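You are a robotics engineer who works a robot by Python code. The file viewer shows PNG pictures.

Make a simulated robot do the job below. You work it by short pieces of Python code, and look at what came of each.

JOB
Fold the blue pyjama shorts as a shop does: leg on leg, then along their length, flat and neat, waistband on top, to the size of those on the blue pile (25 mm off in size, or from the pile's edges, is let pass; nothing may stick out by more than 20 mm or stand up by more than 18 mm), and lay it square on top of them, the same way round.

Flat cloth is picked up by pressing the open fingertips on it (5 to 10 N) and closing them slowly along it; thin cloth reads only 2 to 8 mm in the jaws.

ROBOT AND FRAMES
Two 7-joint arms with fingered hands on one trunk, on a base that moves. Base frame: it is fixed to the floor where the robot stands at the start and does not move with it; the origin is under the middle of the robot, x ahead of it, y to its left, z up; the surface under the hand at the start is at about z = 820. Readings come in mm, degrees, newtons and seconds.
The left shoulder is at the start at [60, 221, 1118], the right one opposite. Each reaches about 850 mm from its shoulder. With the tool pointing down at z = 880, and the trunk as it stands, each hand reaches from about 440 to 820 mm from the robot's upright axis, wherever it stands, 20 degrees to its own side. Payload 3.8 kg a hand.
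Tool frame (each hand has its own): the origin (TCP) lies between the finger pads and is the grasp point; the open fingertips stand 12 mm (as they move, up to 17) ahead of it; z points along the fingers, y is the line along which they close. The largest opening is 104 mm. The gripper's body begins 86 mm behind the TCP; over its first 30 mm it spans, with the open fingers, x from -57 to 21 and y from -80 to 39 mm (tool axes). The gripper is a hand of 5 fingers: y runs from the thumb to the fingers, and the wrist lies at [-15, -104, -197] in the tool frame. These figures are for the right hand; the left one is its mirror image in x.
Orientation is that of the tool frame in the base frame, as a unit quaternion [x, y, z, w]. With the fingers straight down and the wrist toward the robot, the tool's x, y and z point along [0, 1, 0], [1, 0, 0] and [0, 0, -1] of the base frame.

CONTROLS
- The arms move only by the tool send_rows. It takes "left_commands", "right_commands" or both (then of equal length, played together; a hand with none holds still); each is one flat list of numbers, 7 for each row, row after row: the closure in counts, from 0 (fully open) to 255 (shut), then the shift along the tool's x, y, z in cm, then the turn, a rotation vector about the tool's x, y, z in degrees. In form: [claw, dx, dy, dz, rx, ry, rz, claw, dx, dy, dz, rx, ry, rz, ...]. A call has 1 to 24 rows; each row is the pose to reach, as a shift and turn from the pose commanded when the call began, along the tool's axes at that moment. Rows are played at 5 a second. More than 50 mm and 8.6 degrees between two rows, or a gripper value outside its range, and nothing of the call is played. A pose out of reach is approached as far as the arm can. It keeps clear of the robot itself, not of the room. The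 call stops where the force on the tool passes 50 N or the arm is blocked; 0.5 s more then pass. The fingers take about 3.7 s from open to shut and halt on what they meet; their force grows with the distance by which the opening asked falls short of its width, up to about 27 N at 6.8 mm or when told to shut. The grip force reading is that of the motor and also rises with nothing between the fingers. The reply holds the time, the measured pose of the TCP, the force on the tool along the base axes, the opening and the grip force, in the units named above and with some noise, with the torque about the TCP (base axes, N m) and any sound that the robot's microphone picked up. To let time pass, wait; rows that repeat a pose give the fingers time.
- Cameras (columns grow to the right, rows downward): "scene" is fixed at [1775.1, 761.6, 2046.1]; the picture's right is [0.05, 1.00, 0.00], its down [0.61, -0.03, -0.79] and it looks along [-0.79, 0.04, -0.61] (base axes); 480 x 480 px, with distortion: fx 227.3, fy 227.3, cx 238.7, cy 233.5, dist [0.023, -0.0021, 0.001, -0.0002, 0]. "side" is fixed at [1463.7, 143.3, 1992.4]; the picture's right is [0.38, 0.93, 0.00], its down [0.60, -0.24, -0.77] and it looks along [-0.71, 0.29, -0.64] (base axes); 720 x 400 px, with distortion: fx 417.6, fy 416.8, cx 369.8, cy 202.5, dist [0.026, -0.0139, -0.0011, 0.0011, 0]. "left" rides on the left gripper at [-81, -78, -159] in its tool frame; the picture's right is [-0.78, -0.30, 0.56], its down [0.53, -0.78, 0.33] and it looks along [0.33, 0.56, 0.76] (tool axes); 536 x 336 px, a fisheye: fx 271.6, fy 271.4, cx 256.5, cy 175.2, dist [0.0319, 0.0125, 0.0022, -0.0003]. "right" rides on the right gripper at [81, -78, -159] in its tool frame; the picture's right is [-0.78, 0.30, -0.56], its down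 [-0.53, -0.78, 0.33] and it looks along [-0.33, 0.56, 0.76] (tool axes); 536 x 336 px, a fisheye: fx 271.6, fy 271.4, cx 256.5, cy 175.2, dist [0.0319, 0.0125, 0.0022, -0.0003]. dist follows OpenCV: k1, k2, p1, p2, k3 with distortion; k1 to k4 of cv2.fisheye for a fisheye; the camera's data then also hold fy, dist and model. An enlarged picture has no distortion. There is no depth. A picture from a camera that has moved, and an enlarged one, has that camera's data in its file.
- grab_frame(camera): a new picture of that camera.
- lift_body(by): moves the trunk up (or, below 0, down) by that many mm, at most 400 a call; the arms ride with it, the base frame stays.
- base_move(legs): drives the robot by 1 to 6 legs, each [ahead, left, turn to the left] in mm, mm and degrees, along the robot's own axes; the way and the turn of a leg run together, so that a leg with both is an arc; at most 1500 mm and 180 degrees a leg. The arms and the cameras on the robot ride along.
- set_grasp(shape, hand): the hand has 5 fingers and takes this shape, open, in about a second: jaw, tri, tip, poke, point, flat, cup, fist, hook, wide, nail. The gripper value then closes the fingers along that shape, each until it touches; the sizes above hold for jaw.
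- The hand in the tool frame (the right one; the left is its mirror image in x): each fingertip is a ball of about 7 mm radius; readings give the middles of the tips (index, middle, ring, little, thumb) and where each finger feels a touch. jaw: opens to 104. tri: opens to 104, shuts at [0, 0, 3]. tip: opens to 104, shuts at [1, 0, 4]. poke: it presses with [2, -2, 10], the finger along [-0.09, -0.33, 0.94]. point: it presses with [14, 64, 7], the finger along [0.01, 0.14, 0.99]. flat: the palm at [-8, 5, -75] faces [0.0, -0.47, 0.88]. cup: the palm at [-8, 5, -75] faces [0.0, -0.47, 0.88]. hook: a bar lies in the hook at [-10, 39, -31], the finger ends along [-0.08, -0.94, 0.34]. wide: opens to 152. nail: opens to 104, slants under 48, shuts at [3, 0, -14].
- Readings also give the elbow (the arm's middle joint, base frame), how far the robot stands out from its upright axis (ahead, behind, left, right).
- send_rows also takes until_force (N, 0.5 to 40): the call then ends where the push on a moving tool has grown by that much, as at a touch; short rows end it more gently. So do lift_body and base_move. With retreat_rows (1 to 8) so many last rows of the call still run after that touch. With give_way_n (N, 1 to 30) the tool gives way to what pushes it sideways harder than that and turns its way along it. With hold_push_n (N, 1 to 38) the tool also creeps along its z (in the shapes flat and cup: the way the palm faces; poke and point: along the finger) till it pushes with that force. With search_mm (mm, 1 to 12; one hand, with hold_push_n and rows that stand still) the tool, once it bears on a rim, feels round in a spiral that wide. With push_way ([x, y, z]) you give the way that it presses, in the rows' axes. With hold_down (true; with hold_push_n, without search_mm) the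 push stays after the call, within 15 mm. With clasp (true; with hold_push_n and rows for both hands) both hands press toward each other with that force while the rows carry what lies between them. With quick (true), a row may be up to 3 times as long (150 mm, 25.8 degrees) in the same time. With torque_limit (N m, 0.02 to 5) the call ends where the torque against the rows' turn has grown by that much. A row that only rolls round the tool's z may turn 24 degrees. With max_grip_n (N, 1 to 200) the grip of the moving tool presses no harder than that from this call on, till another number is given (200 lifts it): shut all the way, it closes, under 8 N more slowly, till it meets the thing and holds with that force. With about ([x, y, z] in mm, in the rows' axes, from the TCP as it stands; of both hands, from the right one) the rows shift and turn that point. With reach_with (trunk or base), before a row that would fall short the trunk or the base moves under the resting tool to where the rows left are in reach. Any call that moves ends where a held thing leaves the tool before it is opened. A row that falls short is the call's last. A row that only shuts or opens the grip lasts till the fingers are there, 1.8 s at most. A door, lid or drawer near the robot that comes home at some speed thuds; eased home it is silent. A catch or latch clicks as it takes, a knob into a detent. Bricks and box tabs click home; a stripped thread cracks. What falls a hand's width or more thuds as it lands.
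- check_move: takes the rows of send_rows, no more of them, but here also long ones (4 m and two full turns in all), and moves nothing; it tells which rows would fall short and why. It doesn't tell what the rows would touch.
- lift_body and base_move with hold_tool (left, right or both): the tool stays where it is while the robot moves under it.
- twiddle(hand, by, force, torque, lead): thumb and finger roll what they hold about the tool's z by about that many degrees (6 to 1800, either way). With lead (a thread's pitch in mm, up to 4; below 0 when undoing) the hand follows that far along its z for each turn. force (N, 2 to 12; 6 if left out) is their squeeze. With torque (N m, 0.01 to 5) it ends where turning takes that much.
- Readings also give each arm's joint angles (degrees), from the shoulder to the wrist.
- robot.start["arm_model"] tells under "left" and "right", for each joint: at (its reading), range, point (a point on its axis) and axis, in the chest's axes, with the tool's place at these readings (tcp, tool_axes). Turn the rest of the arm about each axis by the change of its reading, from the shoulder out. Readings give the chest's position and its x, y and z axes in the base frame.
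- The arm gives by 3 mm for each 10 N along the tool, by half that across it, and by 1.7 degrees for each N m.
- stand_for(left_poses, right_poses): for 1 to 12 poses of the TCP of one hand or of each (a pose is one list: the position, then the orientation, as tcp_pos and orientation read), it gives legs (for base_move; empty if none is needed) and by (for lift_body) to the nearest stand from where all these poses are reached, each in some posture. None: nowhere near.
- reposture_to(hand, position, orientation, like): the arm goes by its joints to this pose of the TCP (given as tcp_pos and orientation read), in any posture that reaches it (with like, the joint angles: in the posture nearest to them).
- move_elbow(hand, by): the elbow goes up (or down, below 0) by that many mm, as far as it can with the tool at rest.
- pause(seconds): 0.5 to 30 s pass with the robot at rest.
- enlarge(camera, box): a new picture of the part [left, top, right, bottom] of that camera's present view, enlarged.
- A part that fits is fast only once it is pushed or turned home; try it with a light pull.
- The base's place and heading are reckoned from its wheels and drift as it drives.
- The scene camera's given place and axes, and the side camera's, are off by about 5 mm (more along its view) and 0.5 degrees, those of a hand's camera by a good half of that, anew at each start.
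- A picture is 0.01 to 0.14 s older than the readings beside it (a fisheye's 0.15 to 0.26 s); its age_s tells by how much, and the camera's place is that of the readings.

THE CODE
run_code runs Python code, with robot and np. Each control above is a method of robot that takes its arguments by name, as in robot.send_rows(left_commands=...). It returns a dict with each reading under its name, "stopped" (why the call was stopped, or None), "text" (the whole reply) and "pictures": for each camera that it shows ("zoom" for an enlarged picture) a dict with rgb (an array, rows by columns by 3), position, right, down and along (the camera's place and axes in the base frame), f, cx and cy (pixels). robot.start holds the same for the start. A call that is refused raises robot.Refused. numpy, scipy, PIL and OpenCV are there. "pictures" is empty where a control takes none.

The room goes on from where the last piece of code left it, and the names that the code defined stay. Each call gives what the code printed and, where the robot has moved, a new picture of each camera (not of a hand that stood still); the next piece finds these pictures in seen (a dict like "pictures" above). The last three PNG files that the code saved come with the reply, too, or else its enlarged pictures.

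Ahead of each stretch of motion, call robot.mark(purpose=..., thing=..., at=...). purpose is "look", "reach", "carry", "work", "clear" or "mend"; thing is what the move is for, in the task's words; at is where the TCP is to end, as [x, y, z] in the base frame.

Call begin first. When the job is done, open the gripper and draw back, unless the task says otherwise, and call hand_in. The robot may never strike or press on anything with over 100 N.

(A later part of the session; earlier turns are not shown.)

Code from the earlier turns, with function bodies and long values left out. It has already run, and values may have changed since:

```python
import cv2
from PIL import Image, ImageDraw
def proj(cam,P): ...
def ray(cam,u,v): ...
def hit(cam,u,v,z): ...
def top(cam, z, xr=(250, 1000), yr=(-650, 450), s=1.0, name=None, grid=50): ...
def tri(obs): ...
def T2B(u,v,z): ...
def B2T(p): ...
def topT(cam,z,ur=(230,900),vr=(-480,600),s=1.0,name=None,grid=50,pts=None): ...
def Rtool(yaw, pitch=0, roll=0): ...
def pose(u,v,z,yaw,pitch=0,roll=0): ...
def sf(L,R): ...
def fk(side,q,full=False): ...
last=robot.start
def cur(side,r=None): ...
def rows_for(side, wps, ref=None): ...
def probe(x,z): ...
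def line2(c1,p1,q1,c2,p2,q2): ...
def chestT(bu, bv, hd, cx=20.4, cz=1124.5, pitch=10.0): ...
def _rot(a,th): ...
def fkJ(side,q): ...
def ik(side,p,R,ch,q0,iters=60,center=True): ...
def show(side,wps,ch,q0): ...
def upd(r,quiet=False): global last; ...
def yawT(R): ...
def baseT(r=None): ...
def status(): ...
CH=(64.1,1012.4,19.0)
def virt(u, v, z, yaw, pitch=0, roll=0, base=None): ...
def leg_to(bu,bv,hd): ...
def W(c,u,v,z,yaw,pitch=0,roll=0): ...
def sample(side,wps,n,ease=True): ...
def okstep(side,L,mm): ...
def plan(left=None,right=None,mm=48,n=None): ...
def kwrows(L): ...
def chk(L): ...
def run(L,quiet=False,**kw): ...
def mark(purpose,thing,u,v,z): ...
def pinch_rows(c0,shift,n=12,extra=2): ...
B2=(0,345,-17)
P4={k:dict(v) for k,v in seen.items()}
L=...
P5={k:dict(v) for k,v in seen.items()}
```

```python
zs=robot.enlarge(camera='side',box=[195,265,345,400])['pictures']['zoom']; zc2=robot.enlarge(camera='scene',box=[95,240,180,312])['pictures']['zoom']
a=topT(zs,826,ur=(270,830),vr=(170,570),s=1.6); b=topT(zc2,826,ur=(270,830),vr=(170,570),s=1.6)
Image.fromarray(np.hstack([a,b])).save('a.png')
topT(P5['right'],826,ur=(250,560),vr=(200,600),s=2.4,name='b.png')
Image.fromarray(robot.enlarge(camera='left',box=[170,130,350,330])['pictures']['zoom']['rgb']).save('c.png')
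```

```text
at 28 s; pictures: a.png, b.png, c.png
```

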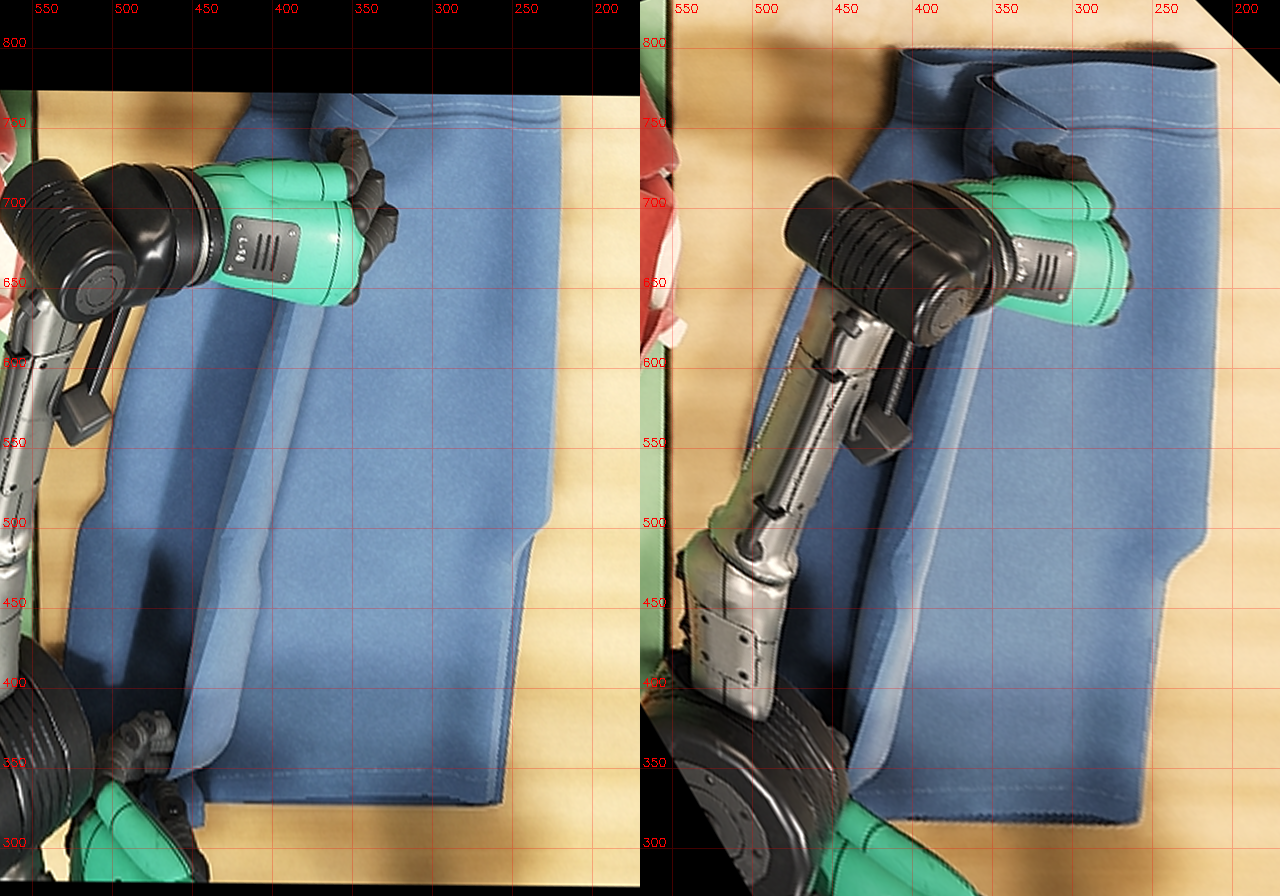

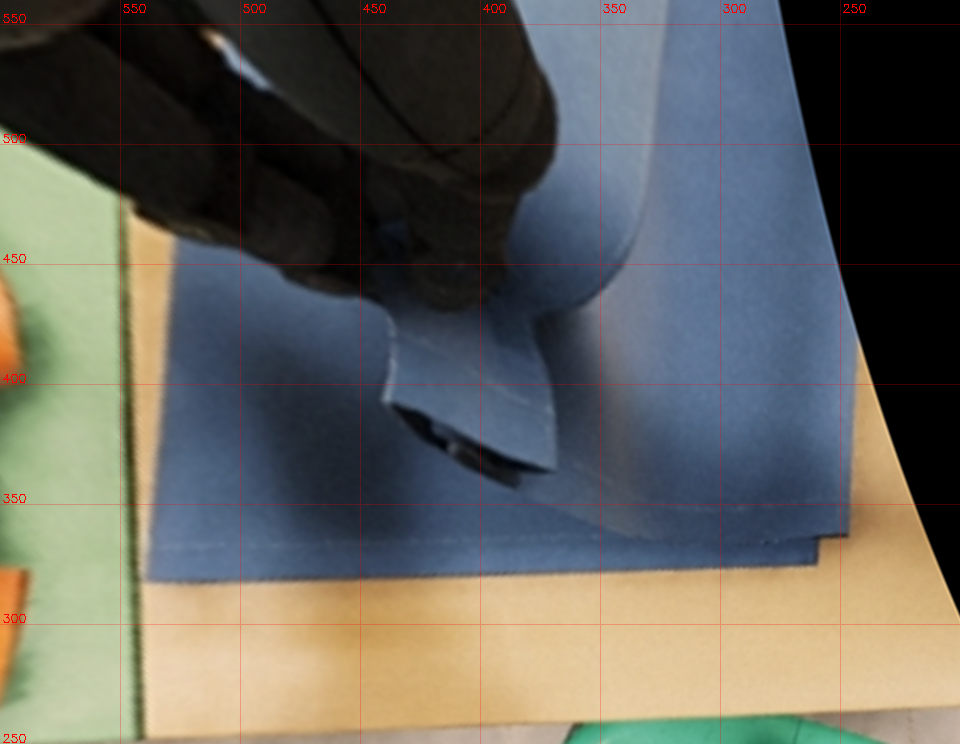

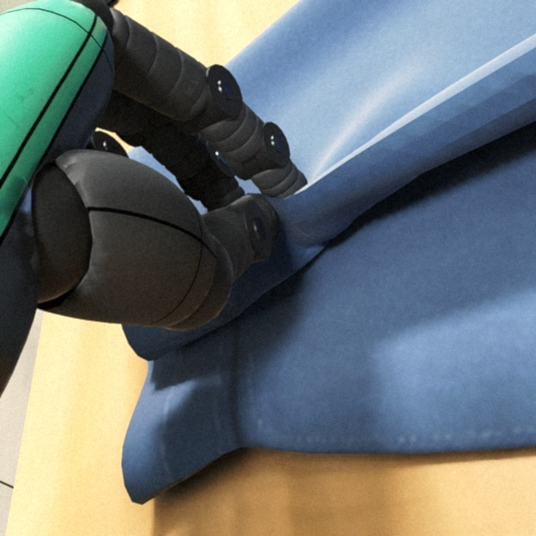

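```python
P5={k:dict(v) for k,v in seen.items()}
mark('work','blue pyjama shorts, fold leg on leg',359,479,844)
L=plan(left=[W(255,722,396,838,-98,25)],right=[W(255,359,479,844,88,-22)],n=3)
if chk(L):
    run(L,quiet=True)
    mark('clear','blue pyjama shorts',359,485,915)
    L={'left':[W(215,722,397,838,-98,25),W(190,722,401,840,-98,24),W(170,722,407,844,-98,23),W(160,722,413,852,-97,22),W(160,722,418,865,-96,20),W(160,722,420,882,-94,18),W(160,722,420,900,-92,16),W(160,722,420,910,-90,15)],
       'right':[W(215,359,480,844,88,-22),W(190,359,483,846,88,-20),W(170,359,488,850,88,-17),W(160,359,493,858,88,-14),W(160,359,495,871,88,-11),W(160,359,493,888,88,-8),W(160,359,488,906,88,-5),W(160,359,484,916,88,-3)]}
    if chk(L): run(L)
zs=robot.enlarge(camera='side',box=[195,265,345,400])['pictures']['zoom']; zc2=robot.enlarge(camera='scene',box=[95,240,180,312])['pictures']['zoom']
```

```text
3 rows: every row is in reach
8 rows: every row is in reach
t 31.3 stopped None base [ -0.8 342.5 -16.9] chest [176.7, 279.7, 1011.2] pitch 19.2
  left [722.6 419.8 909.8] yaw -90.2 zT [-0.   -0.26 -0.97] w 39.6 g 0.1 F [0.5, 0.3, 0.2] q [93, 39, -34, 52, 99, -95, -62] elb [435.0, 623.0, 955.0]
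  right [356.9 483.4 915.8] yaw 88.5 zT [-0.   -0.04 -1.  ] w 38.9 g 0.0 F [-0.2, 0.1, -0.1] q [130, -2, -86, 97, 115, -56, -6] elb [305.0, 65.0, 1104.0]
at 31 s; pictures: scene, right, left, side, 096_zoom.png, 097_zoom.png
```

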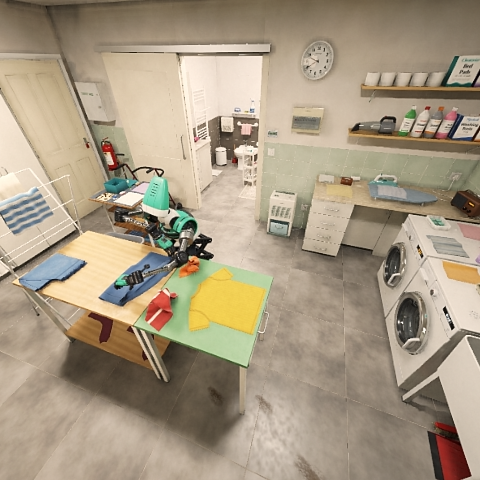

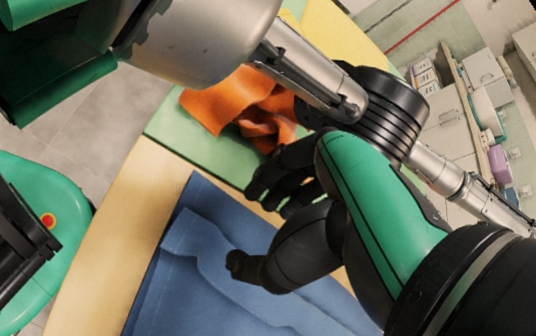

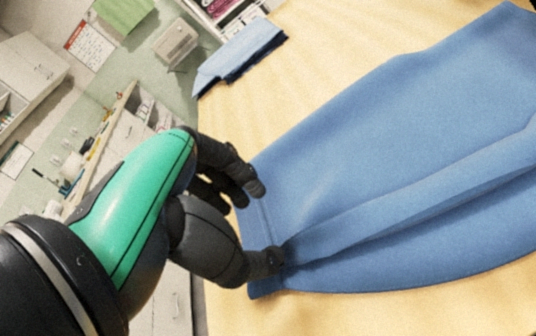

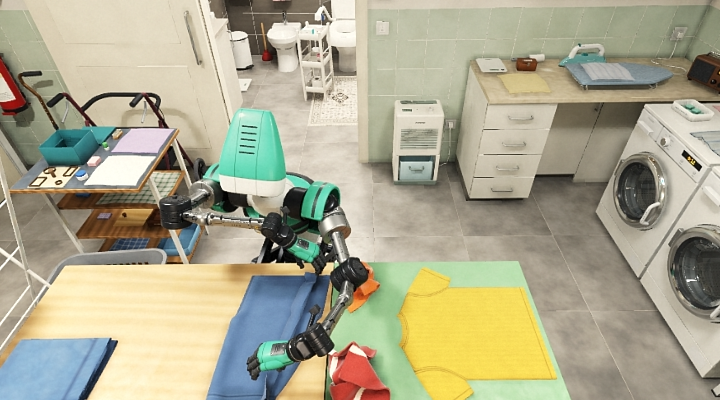

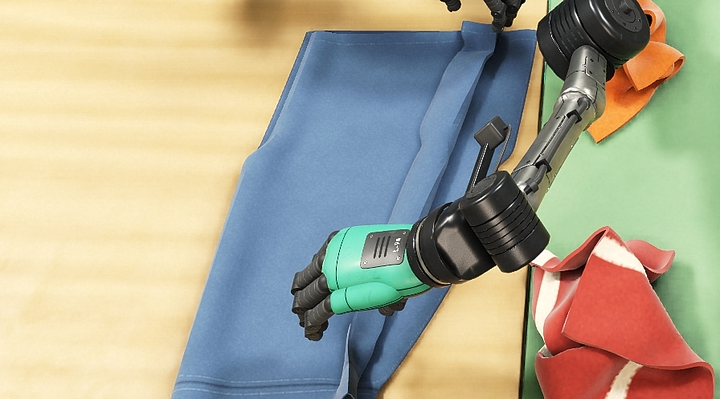

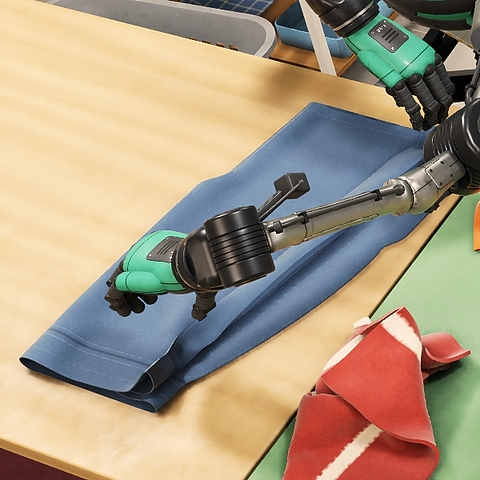

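```python
P6={k:dict(v) for k,v in seen.items() if k!='zoom'}
print(P6.keys())
za_=robot.enlarge(camera='right',box=[130,150,330,336])['pictures']['zoom']
zb_=robot.enlarge(camera='left',box=[220,90,536,330])['pictures']['zoom']
zc_=robot.enlarge(camera='scene',box=[95,275,145,312])['pictures']['zoom']
```

```text
dict_keys(['scene', 'right', 'left', 'side'])
at 31 s; pictures: 099_zoom.png, 100_zoom.png, 101_zoom.png
```

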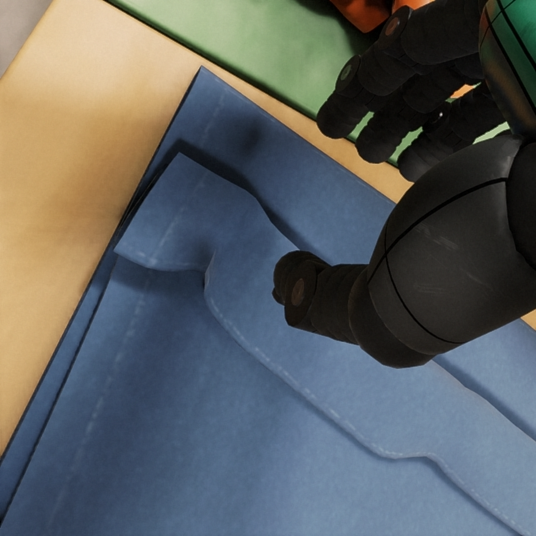

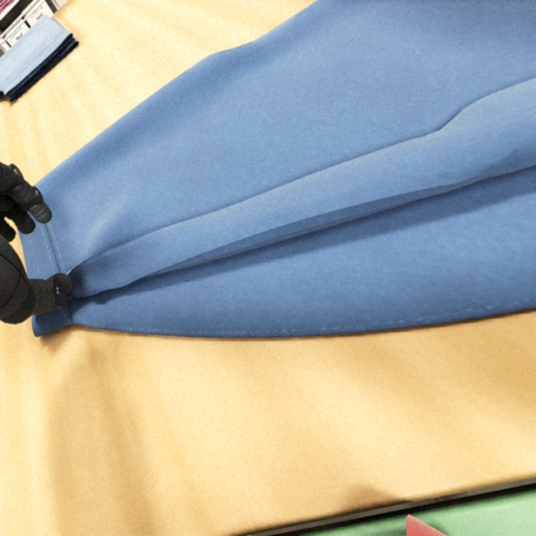

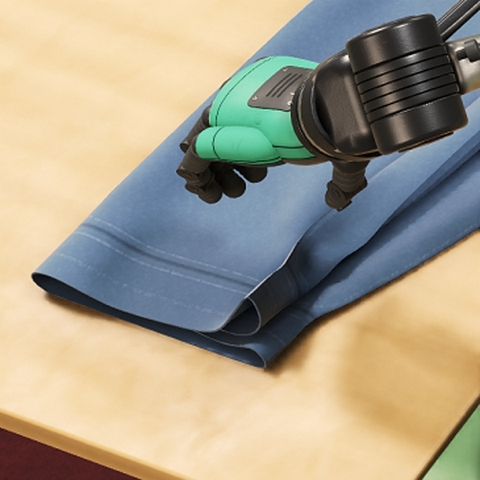

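```python
a=topT(zs,832,ur=(270,830),vr=(170,570),s=1.6); b=topT(P6['left'],832,ur=(270,830),vr=(170,570),s=1.6)
Image.fromarray(np.hstack([a,b])).save('a.png')
topT(P6['right'],832,ur=(270,650),vr=(300,600),s=2.4,name='b.png')
print(P6['right']['position'],B2T(P6['right']['position']),B2T(P6['left']['position']))
```

```text
[ 408.8  283.9 1079.2] [ 276.30500352  413.97124903 1079.2       ] [ 641.82888312  536.78164536 1043.9       ]
at 31 s; pictures: a.png, b.png
```

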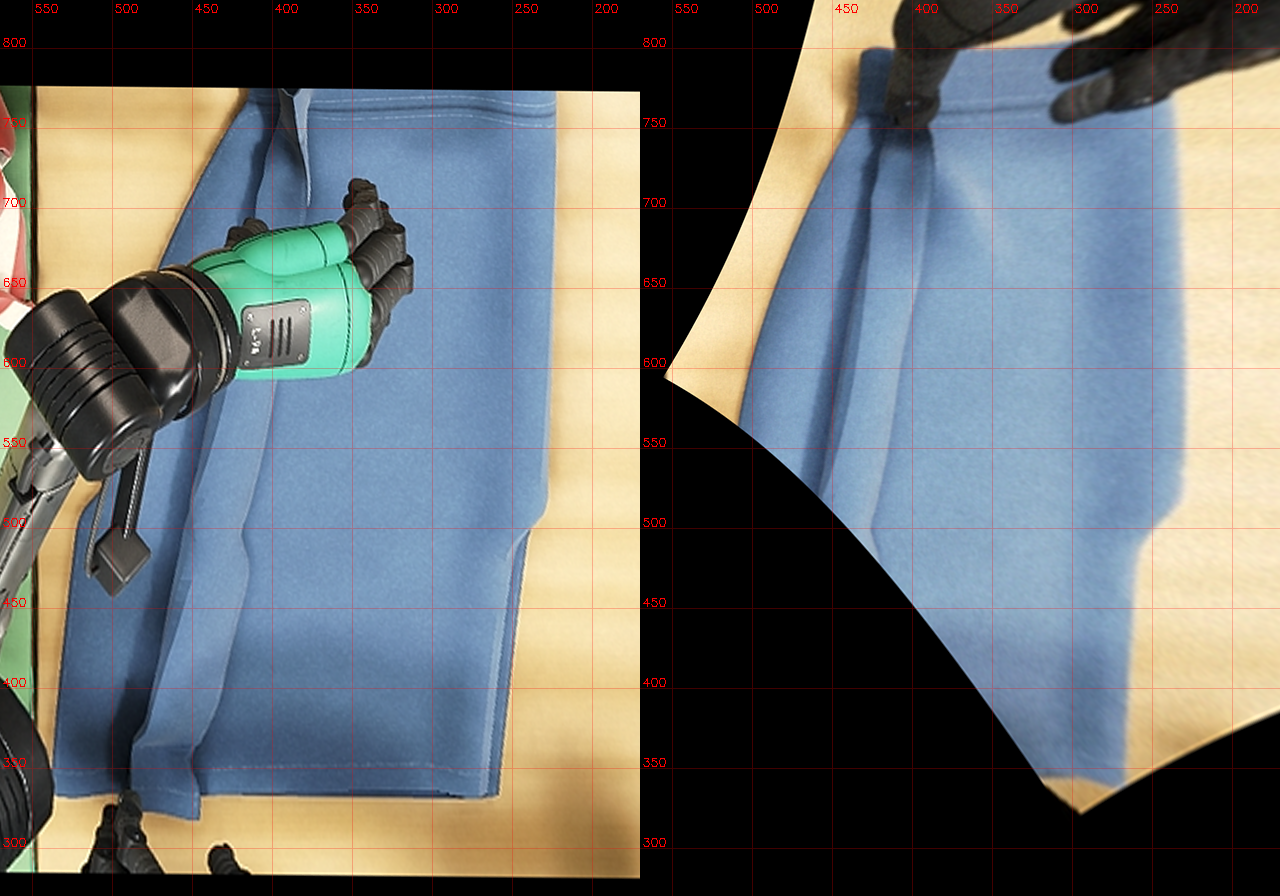

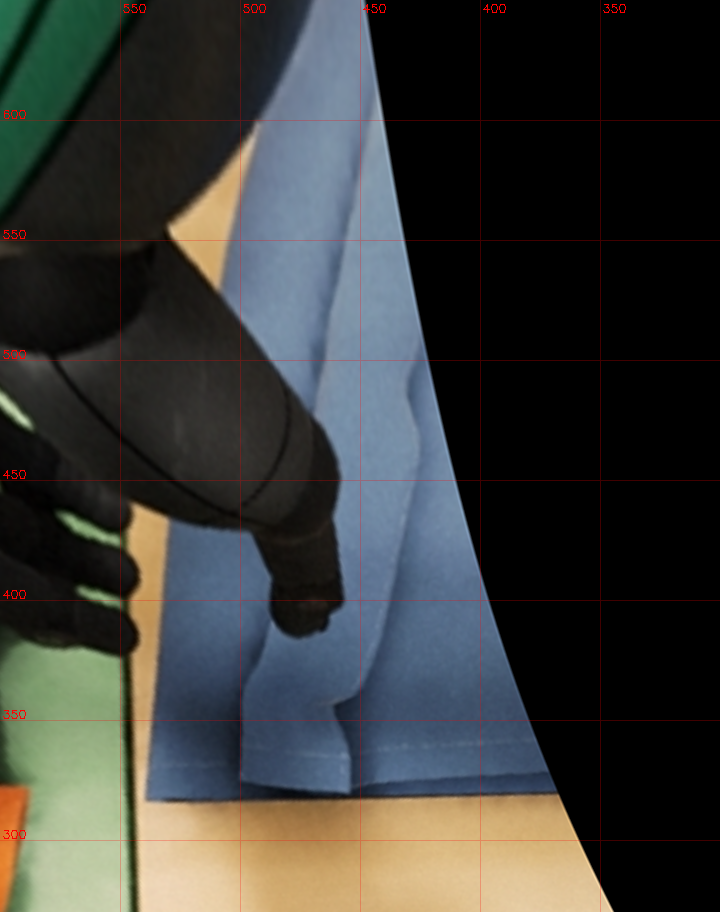

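```python
mark('mend','blue pyjama shorts, turned-back side strip',538,450,845)
ch=chestT(*baseT(),*CH)
show('left',[(538,450,845,-100,-12),(556,550,848,-100,-12)],ch,last['left_joint angles'])
L=plan(left=[W(70,640,430,915,-95,2),W(0,538,450,885,-100,-12),W(0,538,450,858,-100,-12)],right=[W(160,380,350,930,80),W(140,440,200,925,62),W(136,480,150,920,55)],n=13)
if chk(L):
    run(L)
    L={'left':[W(0,538,450,858-4*i,-100,-12) for i in range(1,7)]}
    r=run(L,until_force=2); print(r['left_fingertips'])
```

```text
l (538, 450, 845, -100, -12) err 0 [89, 71, -57, 109, 106, -87, -44] elb [352, 746, 974] wr [563, 508, 1060]
l (556, 550, 848, -100, -12) err 0 [92, 82, -61, 103, 112, -90, -60] elb [308, 778, 994] wr [581, 608, 1063]
13 rows: every row is in reach
t 34.4 stopped None base [ -0.7 342.6 -16.9] chest [176.7, 279.6, 1011.4] pitch 19.2
  left [537.6 448.9 857.4] yaw -100.0 zT [ 0.03  0.21 -0.98] w 103.5 g 0.0 F [0.4, -0.2, -0.2] q [74, 63, -36, 109, 100, -97, -41] elb [363.0, 729.0, 935.0]
  right [480.6 149.7 921.8] yaw 54.9 zT [-0. -0. -1.] w 47.4 g 0.1 F [0.0, 0.0, -0.1] q [127, 48, -90, 107, 112, -62, -13] elb [179.0, -145.0, 1064.0]
t 36.0 stopped stopped in row 6 (left hand): the force on the tool changed by as much as was asked; the commanded pose now lies on the row's line, as far along as the tool got base [ -0.7 342.6 -16.9] chest [176.7, 279.5, 1011.3] pitch 19.2
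  left [538.9 450.3 844.7] yaw -99.8 zT [ 0.04  0.2  -0.98] w 103.2 g 0.0 F [0.2, 0.2, 0.8] q [72, 64, -36, 110, 100, -95, -42] elb [358.0, 734.0, 932.0]
  right [480.4 150.  921.6] yaw 54.9 zT [-0. -0. -1.] w 47.4 g 0.0 F [0.0, 0.0, -0.4] q [127, 47, -90, 107, 112, -62, -13] elb [179.0, -145.0, 1064.0]
[[-6.0, 57.7, 3.2], [10.7, 59.2, 3.5], [27.7, 58.5, 0.5], [42.2, 55.1, -17.8], [-0.1, -58.6, 1.8]]
at 36 s; pictures: scene, right, left, side
```

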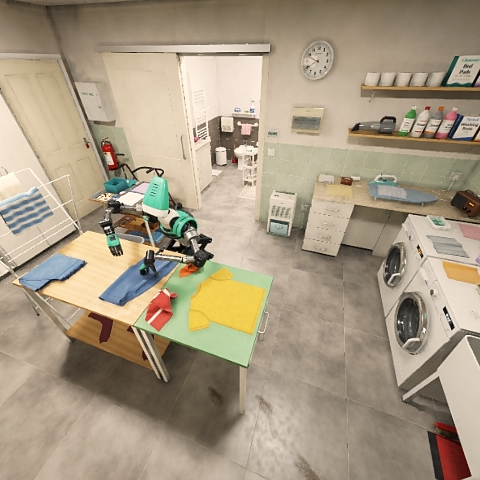

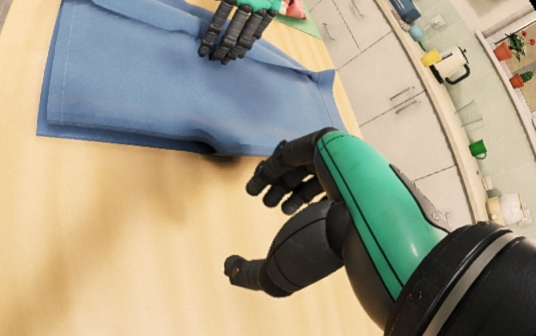

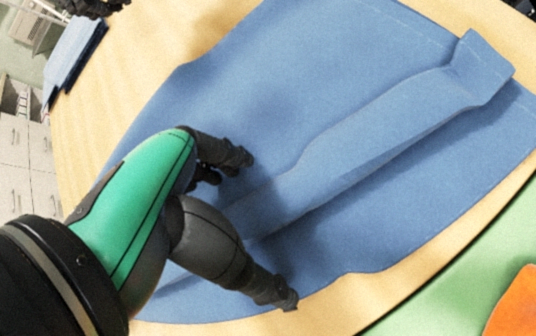

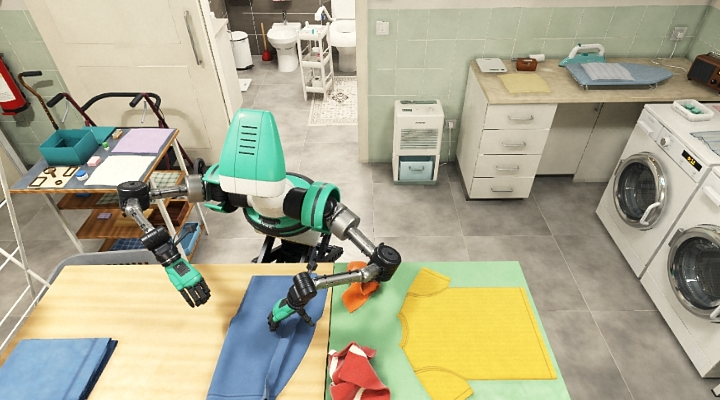

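```python
mark('mend','blue pyjama shorts, turned-back side strip',541,530,870)
seq=[(0,451,848),(0,460,848),(0,470,848),(0,480,848),(0,490,848),(15,498,848),(30,505,848),(45,512,847.5),(60,518,847),(75,524,847),(90,529,848),(100,532,852),(100,534,862),(100,534,875)]
L={'left':[W(c,540,v,z,-100,-12) for c,v,z in seq]}
if chk(L): run(L)
zs=robot.enlarge(camera='side',box=[195,265,345,400])['pictures']['zoom']; zc2=robot.enlarge(camera='scene',box=[95,240,180,312])['pictures']['zoom']
```

```text
14 rows: every row is in reach
t 39.3 stopped None base [ -0.7 342.6 -16.9] chest [176.8, 279.5, 1011.3] pitch 19.2
  left [539.8 534.4 874.9] yaw -100.1 zT [ 0.03  0.21 -0.98] w 62.4 g 0.0 F [0.4, 0.1, -0.4] q [69, 76, -29, 106, 108, -99, -52] elb [320.0, 770.0, 963.0]
  right [480.5 150.1 921.6] yaw 54.9 zT [-0. -0. -1.] w 47.4 g 0.2 F [0.1, -0.1, -0.4] q [127, 47, -90, 107, 112, -62, -13] elb [179.0, -145.0, 1064.0]
at 39 s; pictures: scene, left, side, 108_zoom.png, 109_zoom.png
```

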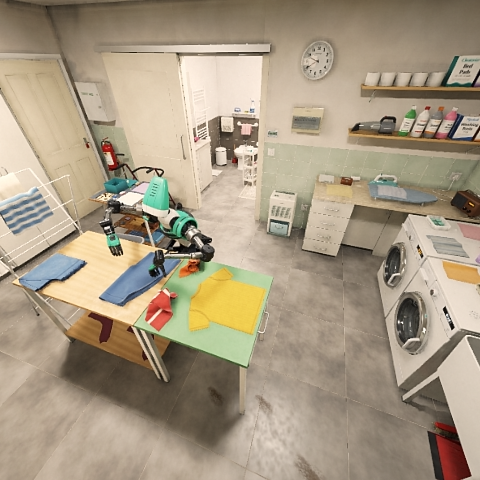

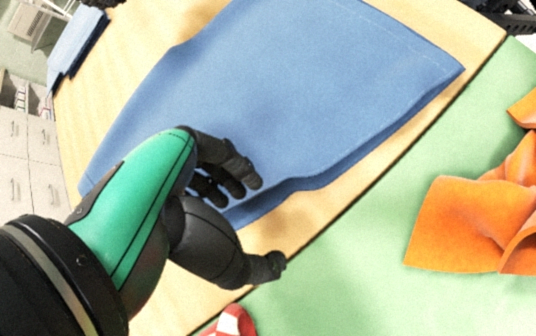

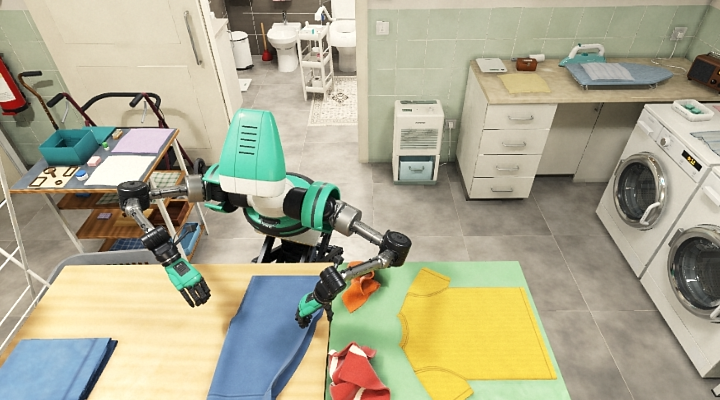

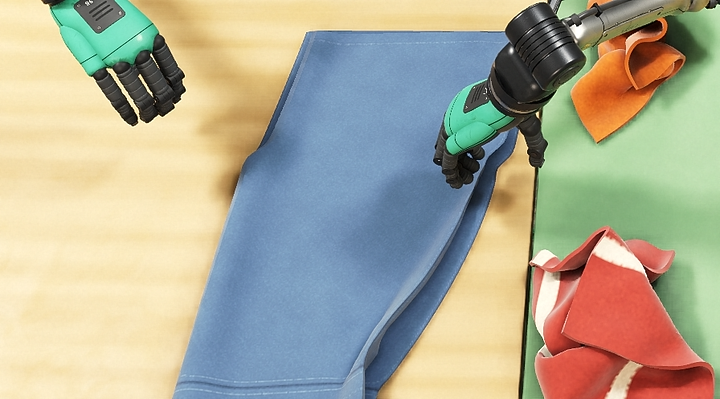

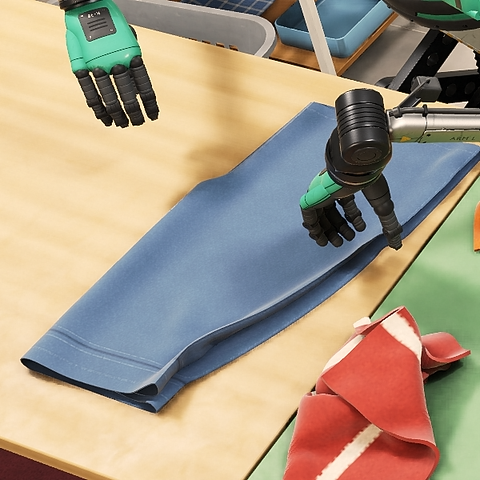

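```python
P7={k:dict(v) for k,v in seen.items() if k!='zoom'}
a=topT(zs,828,ur=(270,830),vr=(170,570),s=1.6); b=topT(zc2,828,ur=(270,830),vr=(170,570),s=1.6)
zc_=robot.enlarge(camera='scene',box=[100,272,150,312])['pictures']['zoom']
zr_=robot.enlarge(camera='right',box=[230,20,360,150])['pictures']['zoom']
Image.fromarray(np.hstack([a,b])).save('a.png')
Image.fromarray(np.hstack([zc_['rgb'],cv2.resize(zr_['rgb'],(480,480))])).save('b.png')
a=topT(P7['left'],828,ur=(270,830),vr=(170,570),s=1.6); b=topT(robot.grab_frame(camera='right')['pictures']['right'],828,ur=(270,830),vr=(170,570),s=1.6)
Image.fromarray(np.hstack([a,b])).save('c.png')
```

```text
at 39 s; pictures: a.png, b.png, c.png
```

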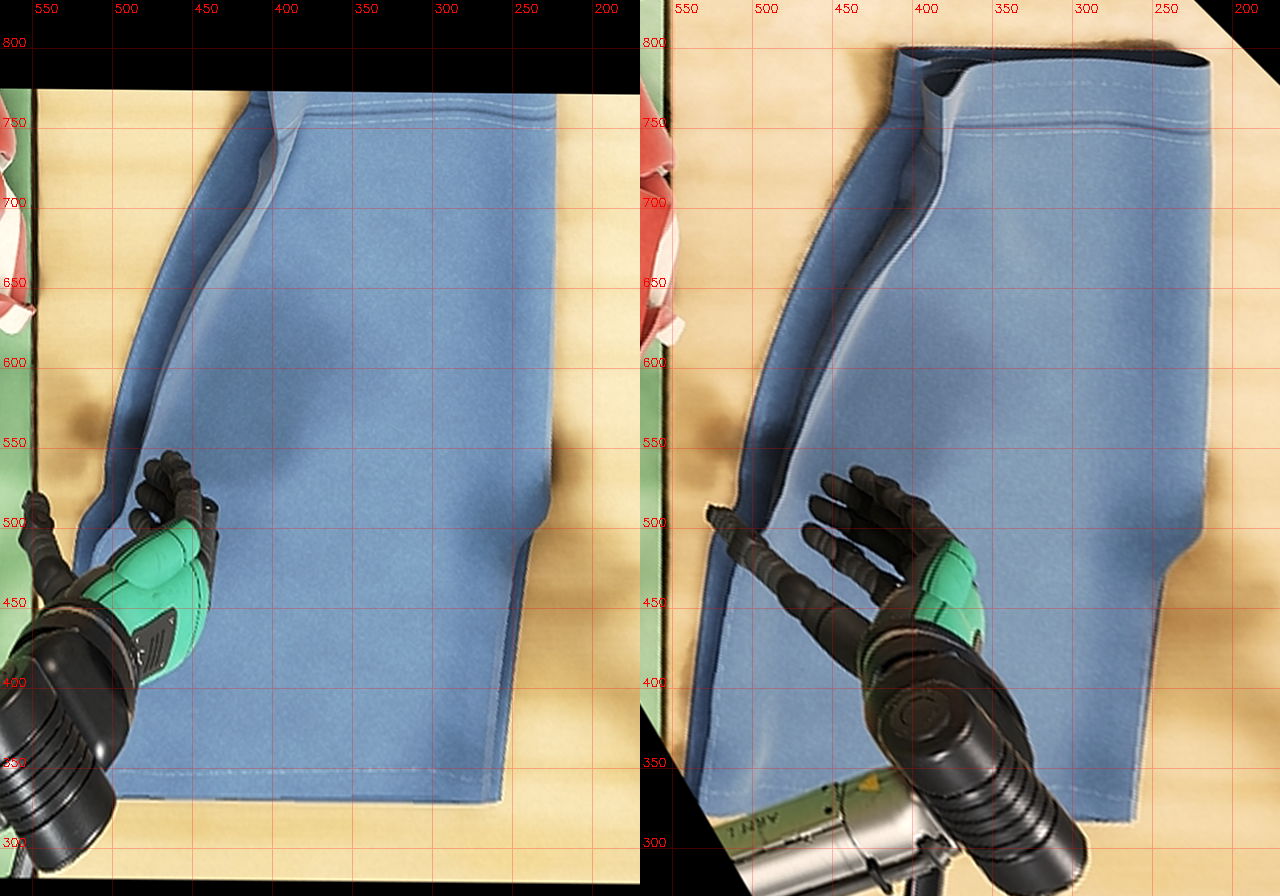

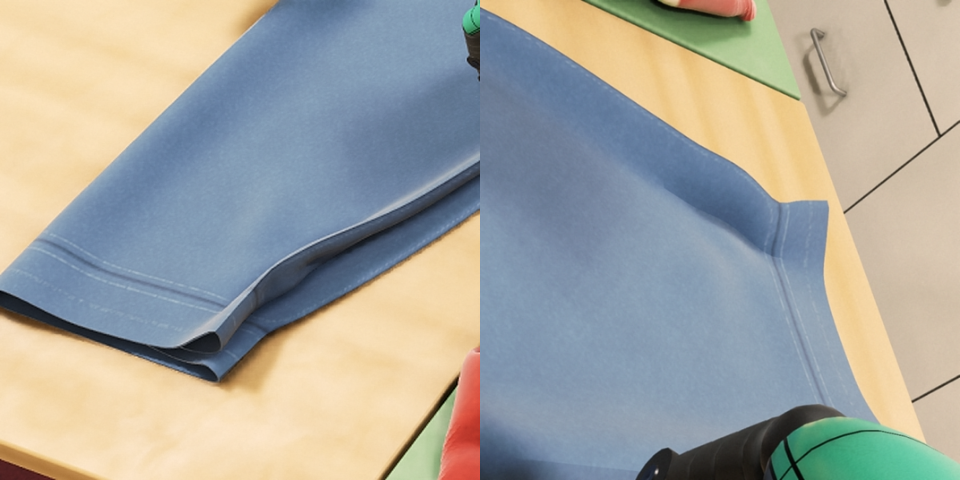

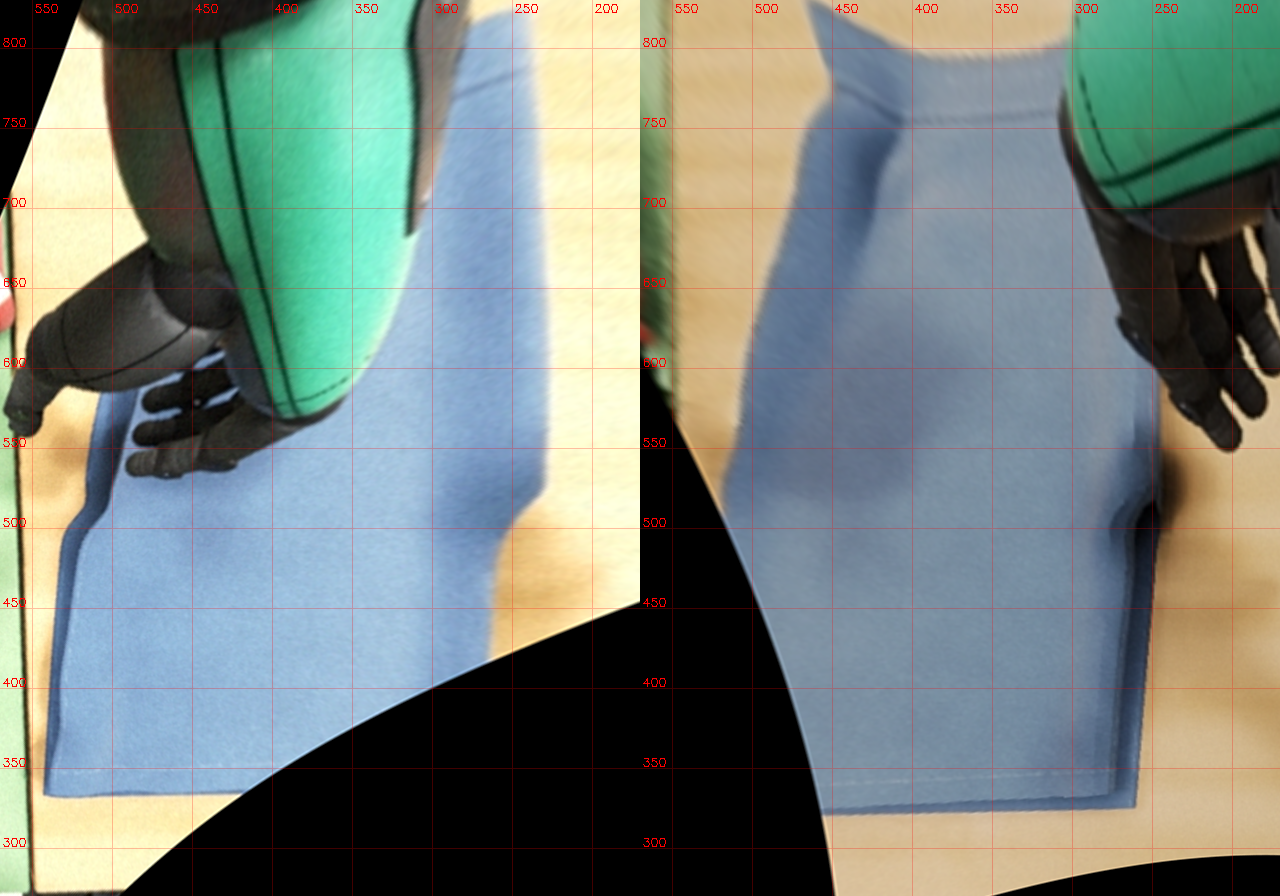

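```python
mark('mend','blue pyjama shorts, curled side edge at the waist',728,418,840)
L=plan(left=[W(100,620,470,880,-98,-12),W(100,715,420,868,-95,-12),W(100,728,416,850,-95,-12)],mm=35)
if chk(L):
    run(L,quiet=True)
    L={'left':[W(100,728,416,850-3.5*i,-95,-12) for i in range(1,7)]}
    r=run(L,until_force=2); print(r['left_fingertips'])
```

```text
9 rows: every row is in reach
t 43.1 stopped stopped in row 5 (left hand): the force on the tool changed by as much as was asked; the commanded pose now lies on the row's line, as far along as the tool got base [ -0.7 342.6 -16.9] chest [176.6, 279.6, 1011.3] pitch 19.2
  left [728.2 415.7 838.6] yaw -94.8 zT [ 0.01  0.2  -0.98] w 63.6 g 0.0 F [0.5, 0.5, 1.3] q [96, 31, -45, 48, 78, -100, -66] elb [449.0, 577.0, 962.0]
  right [480.3 150.1 921.7] yaw 54.9 zT [-0. -0. -1.] w 47.4 g 0.0 F [0.0, 0.0, -0.2] q [127, 47, -90, 107, 112, -62, -13] elb [179.0, -145.0, 1064.0]
[[-6.1, 38.4, 3.9], [10.7, 38.1, 4.0], [28.0, 39.1, 0.1], [41.7, 41.1, -12.2], [0.1, -38.7, 3.1]]
at 43 s; pictures: scene, left, side
```

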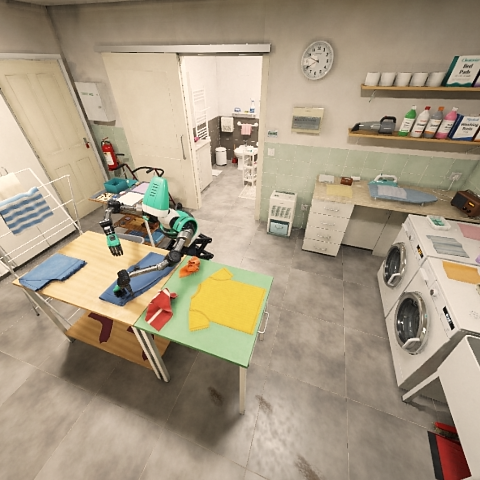

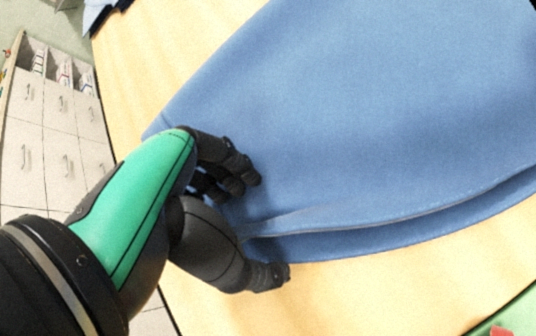

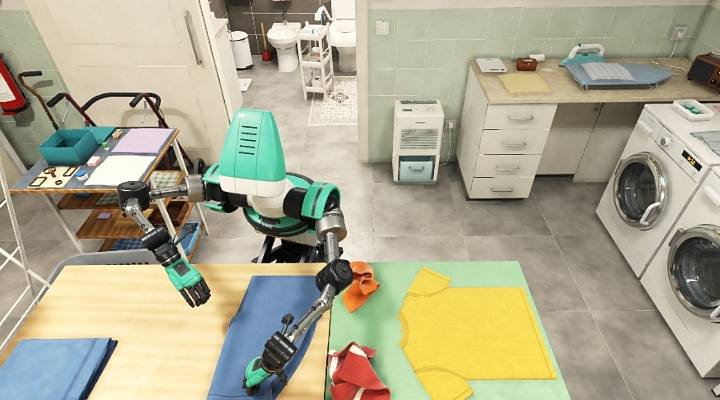

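```python
mark('mend','blue pyjama shorts, curled side edge at the waist',735,488,875)
seq=[(728,417,841.5),(729,426,841.5),(730,436,841.5),(731,446,841),(732,455,840.5),(732,459,837.5),(732,459,837),(732,460,840.5),(733,469,841),(734,478,841),(735,486,842),(735,490,852),(735,488,868),(735,485,880)]
L={'left':[W(100,u,v,z,-95,-12) for u,v,z in seq]}
if chk(L): run(L)
zs=robot.enlarge(camera='side',box=[195,265,345,400])['pictures']['zoom']; zc_=robot.enlarge(camera='scene',box=[95,262,155,312])['pictures']['zoom']; zr_=robot.enlarge(camera='right',box=[200,10,360,150])['pictures']['zoom']
```

```text
14 rows: every row is in reach
t 46.5 stopped None base [ -0.7 342.6 -16.9] chest [176.8, 279.4, 1011.3] pitch 19.2
  left [734.7 485.  879.8] yaw -94.8 zT [ 0.01  0.21 -0.98] w 64.2 g 0.1 F [0.2, 0.1, -0.2] q [102, 34, -43, 41, 77, -106, -73] elb [448.0, 594.0, 990.0]
  right [480.6 150.  921.6] yaw 54.9 zT [-0. -0. -1.] w 47.4 g 0.0 F [-0.1, -0.1, -0.3] q [127, 47, -90, 107, 112, -62, -13] elb [179.0, -145.0, 1064.0]
at 46 s; pictures: scene, left, side, 120_zoom.png, 121_zoom.png, 122_zoom.png
```

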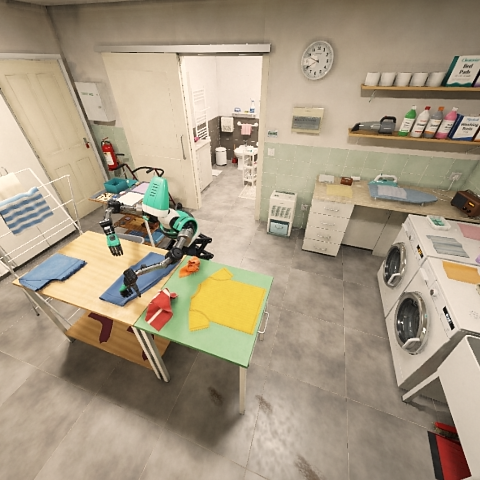

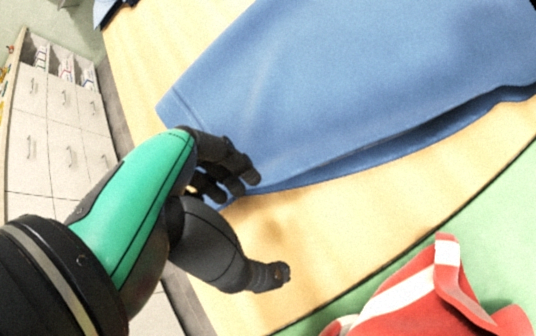

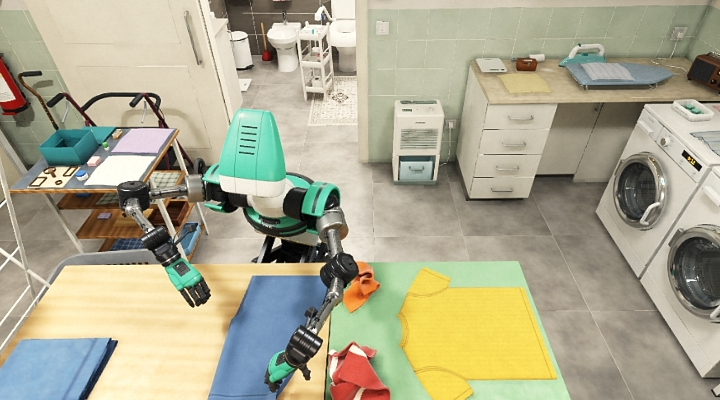

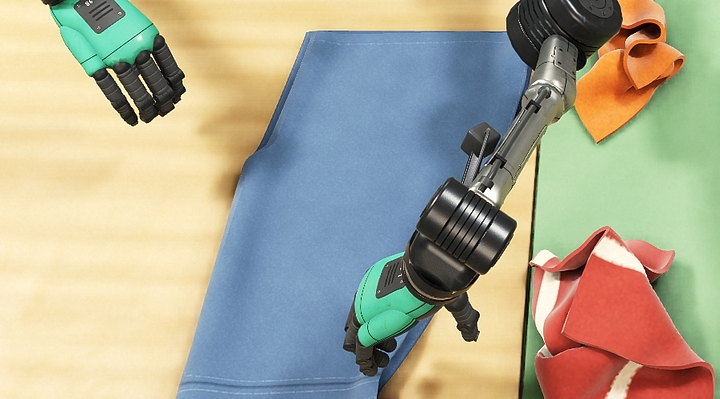

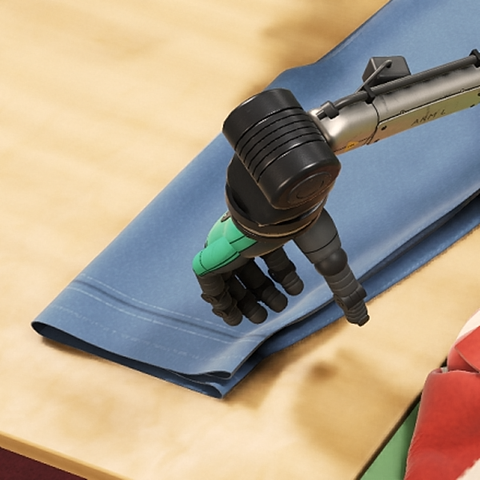

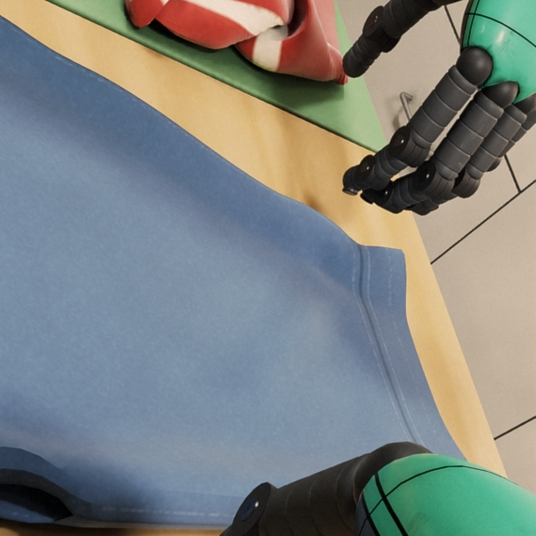

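```python
q1=robot.enlarge(camera='side',box=[20,190,240,300])['pictures']['zoom']
q2=robot.enlarge(camera='scene',box=[90,190,170,260])['pictures']['zoom']
q3=robot.enlarge(camera='side',box=[130,90,330,260])['pictures']['zoom']
```

```text
at 46 s; pictures: 124_zoom.png, 125_zoom.png, 126_zoom.png
```

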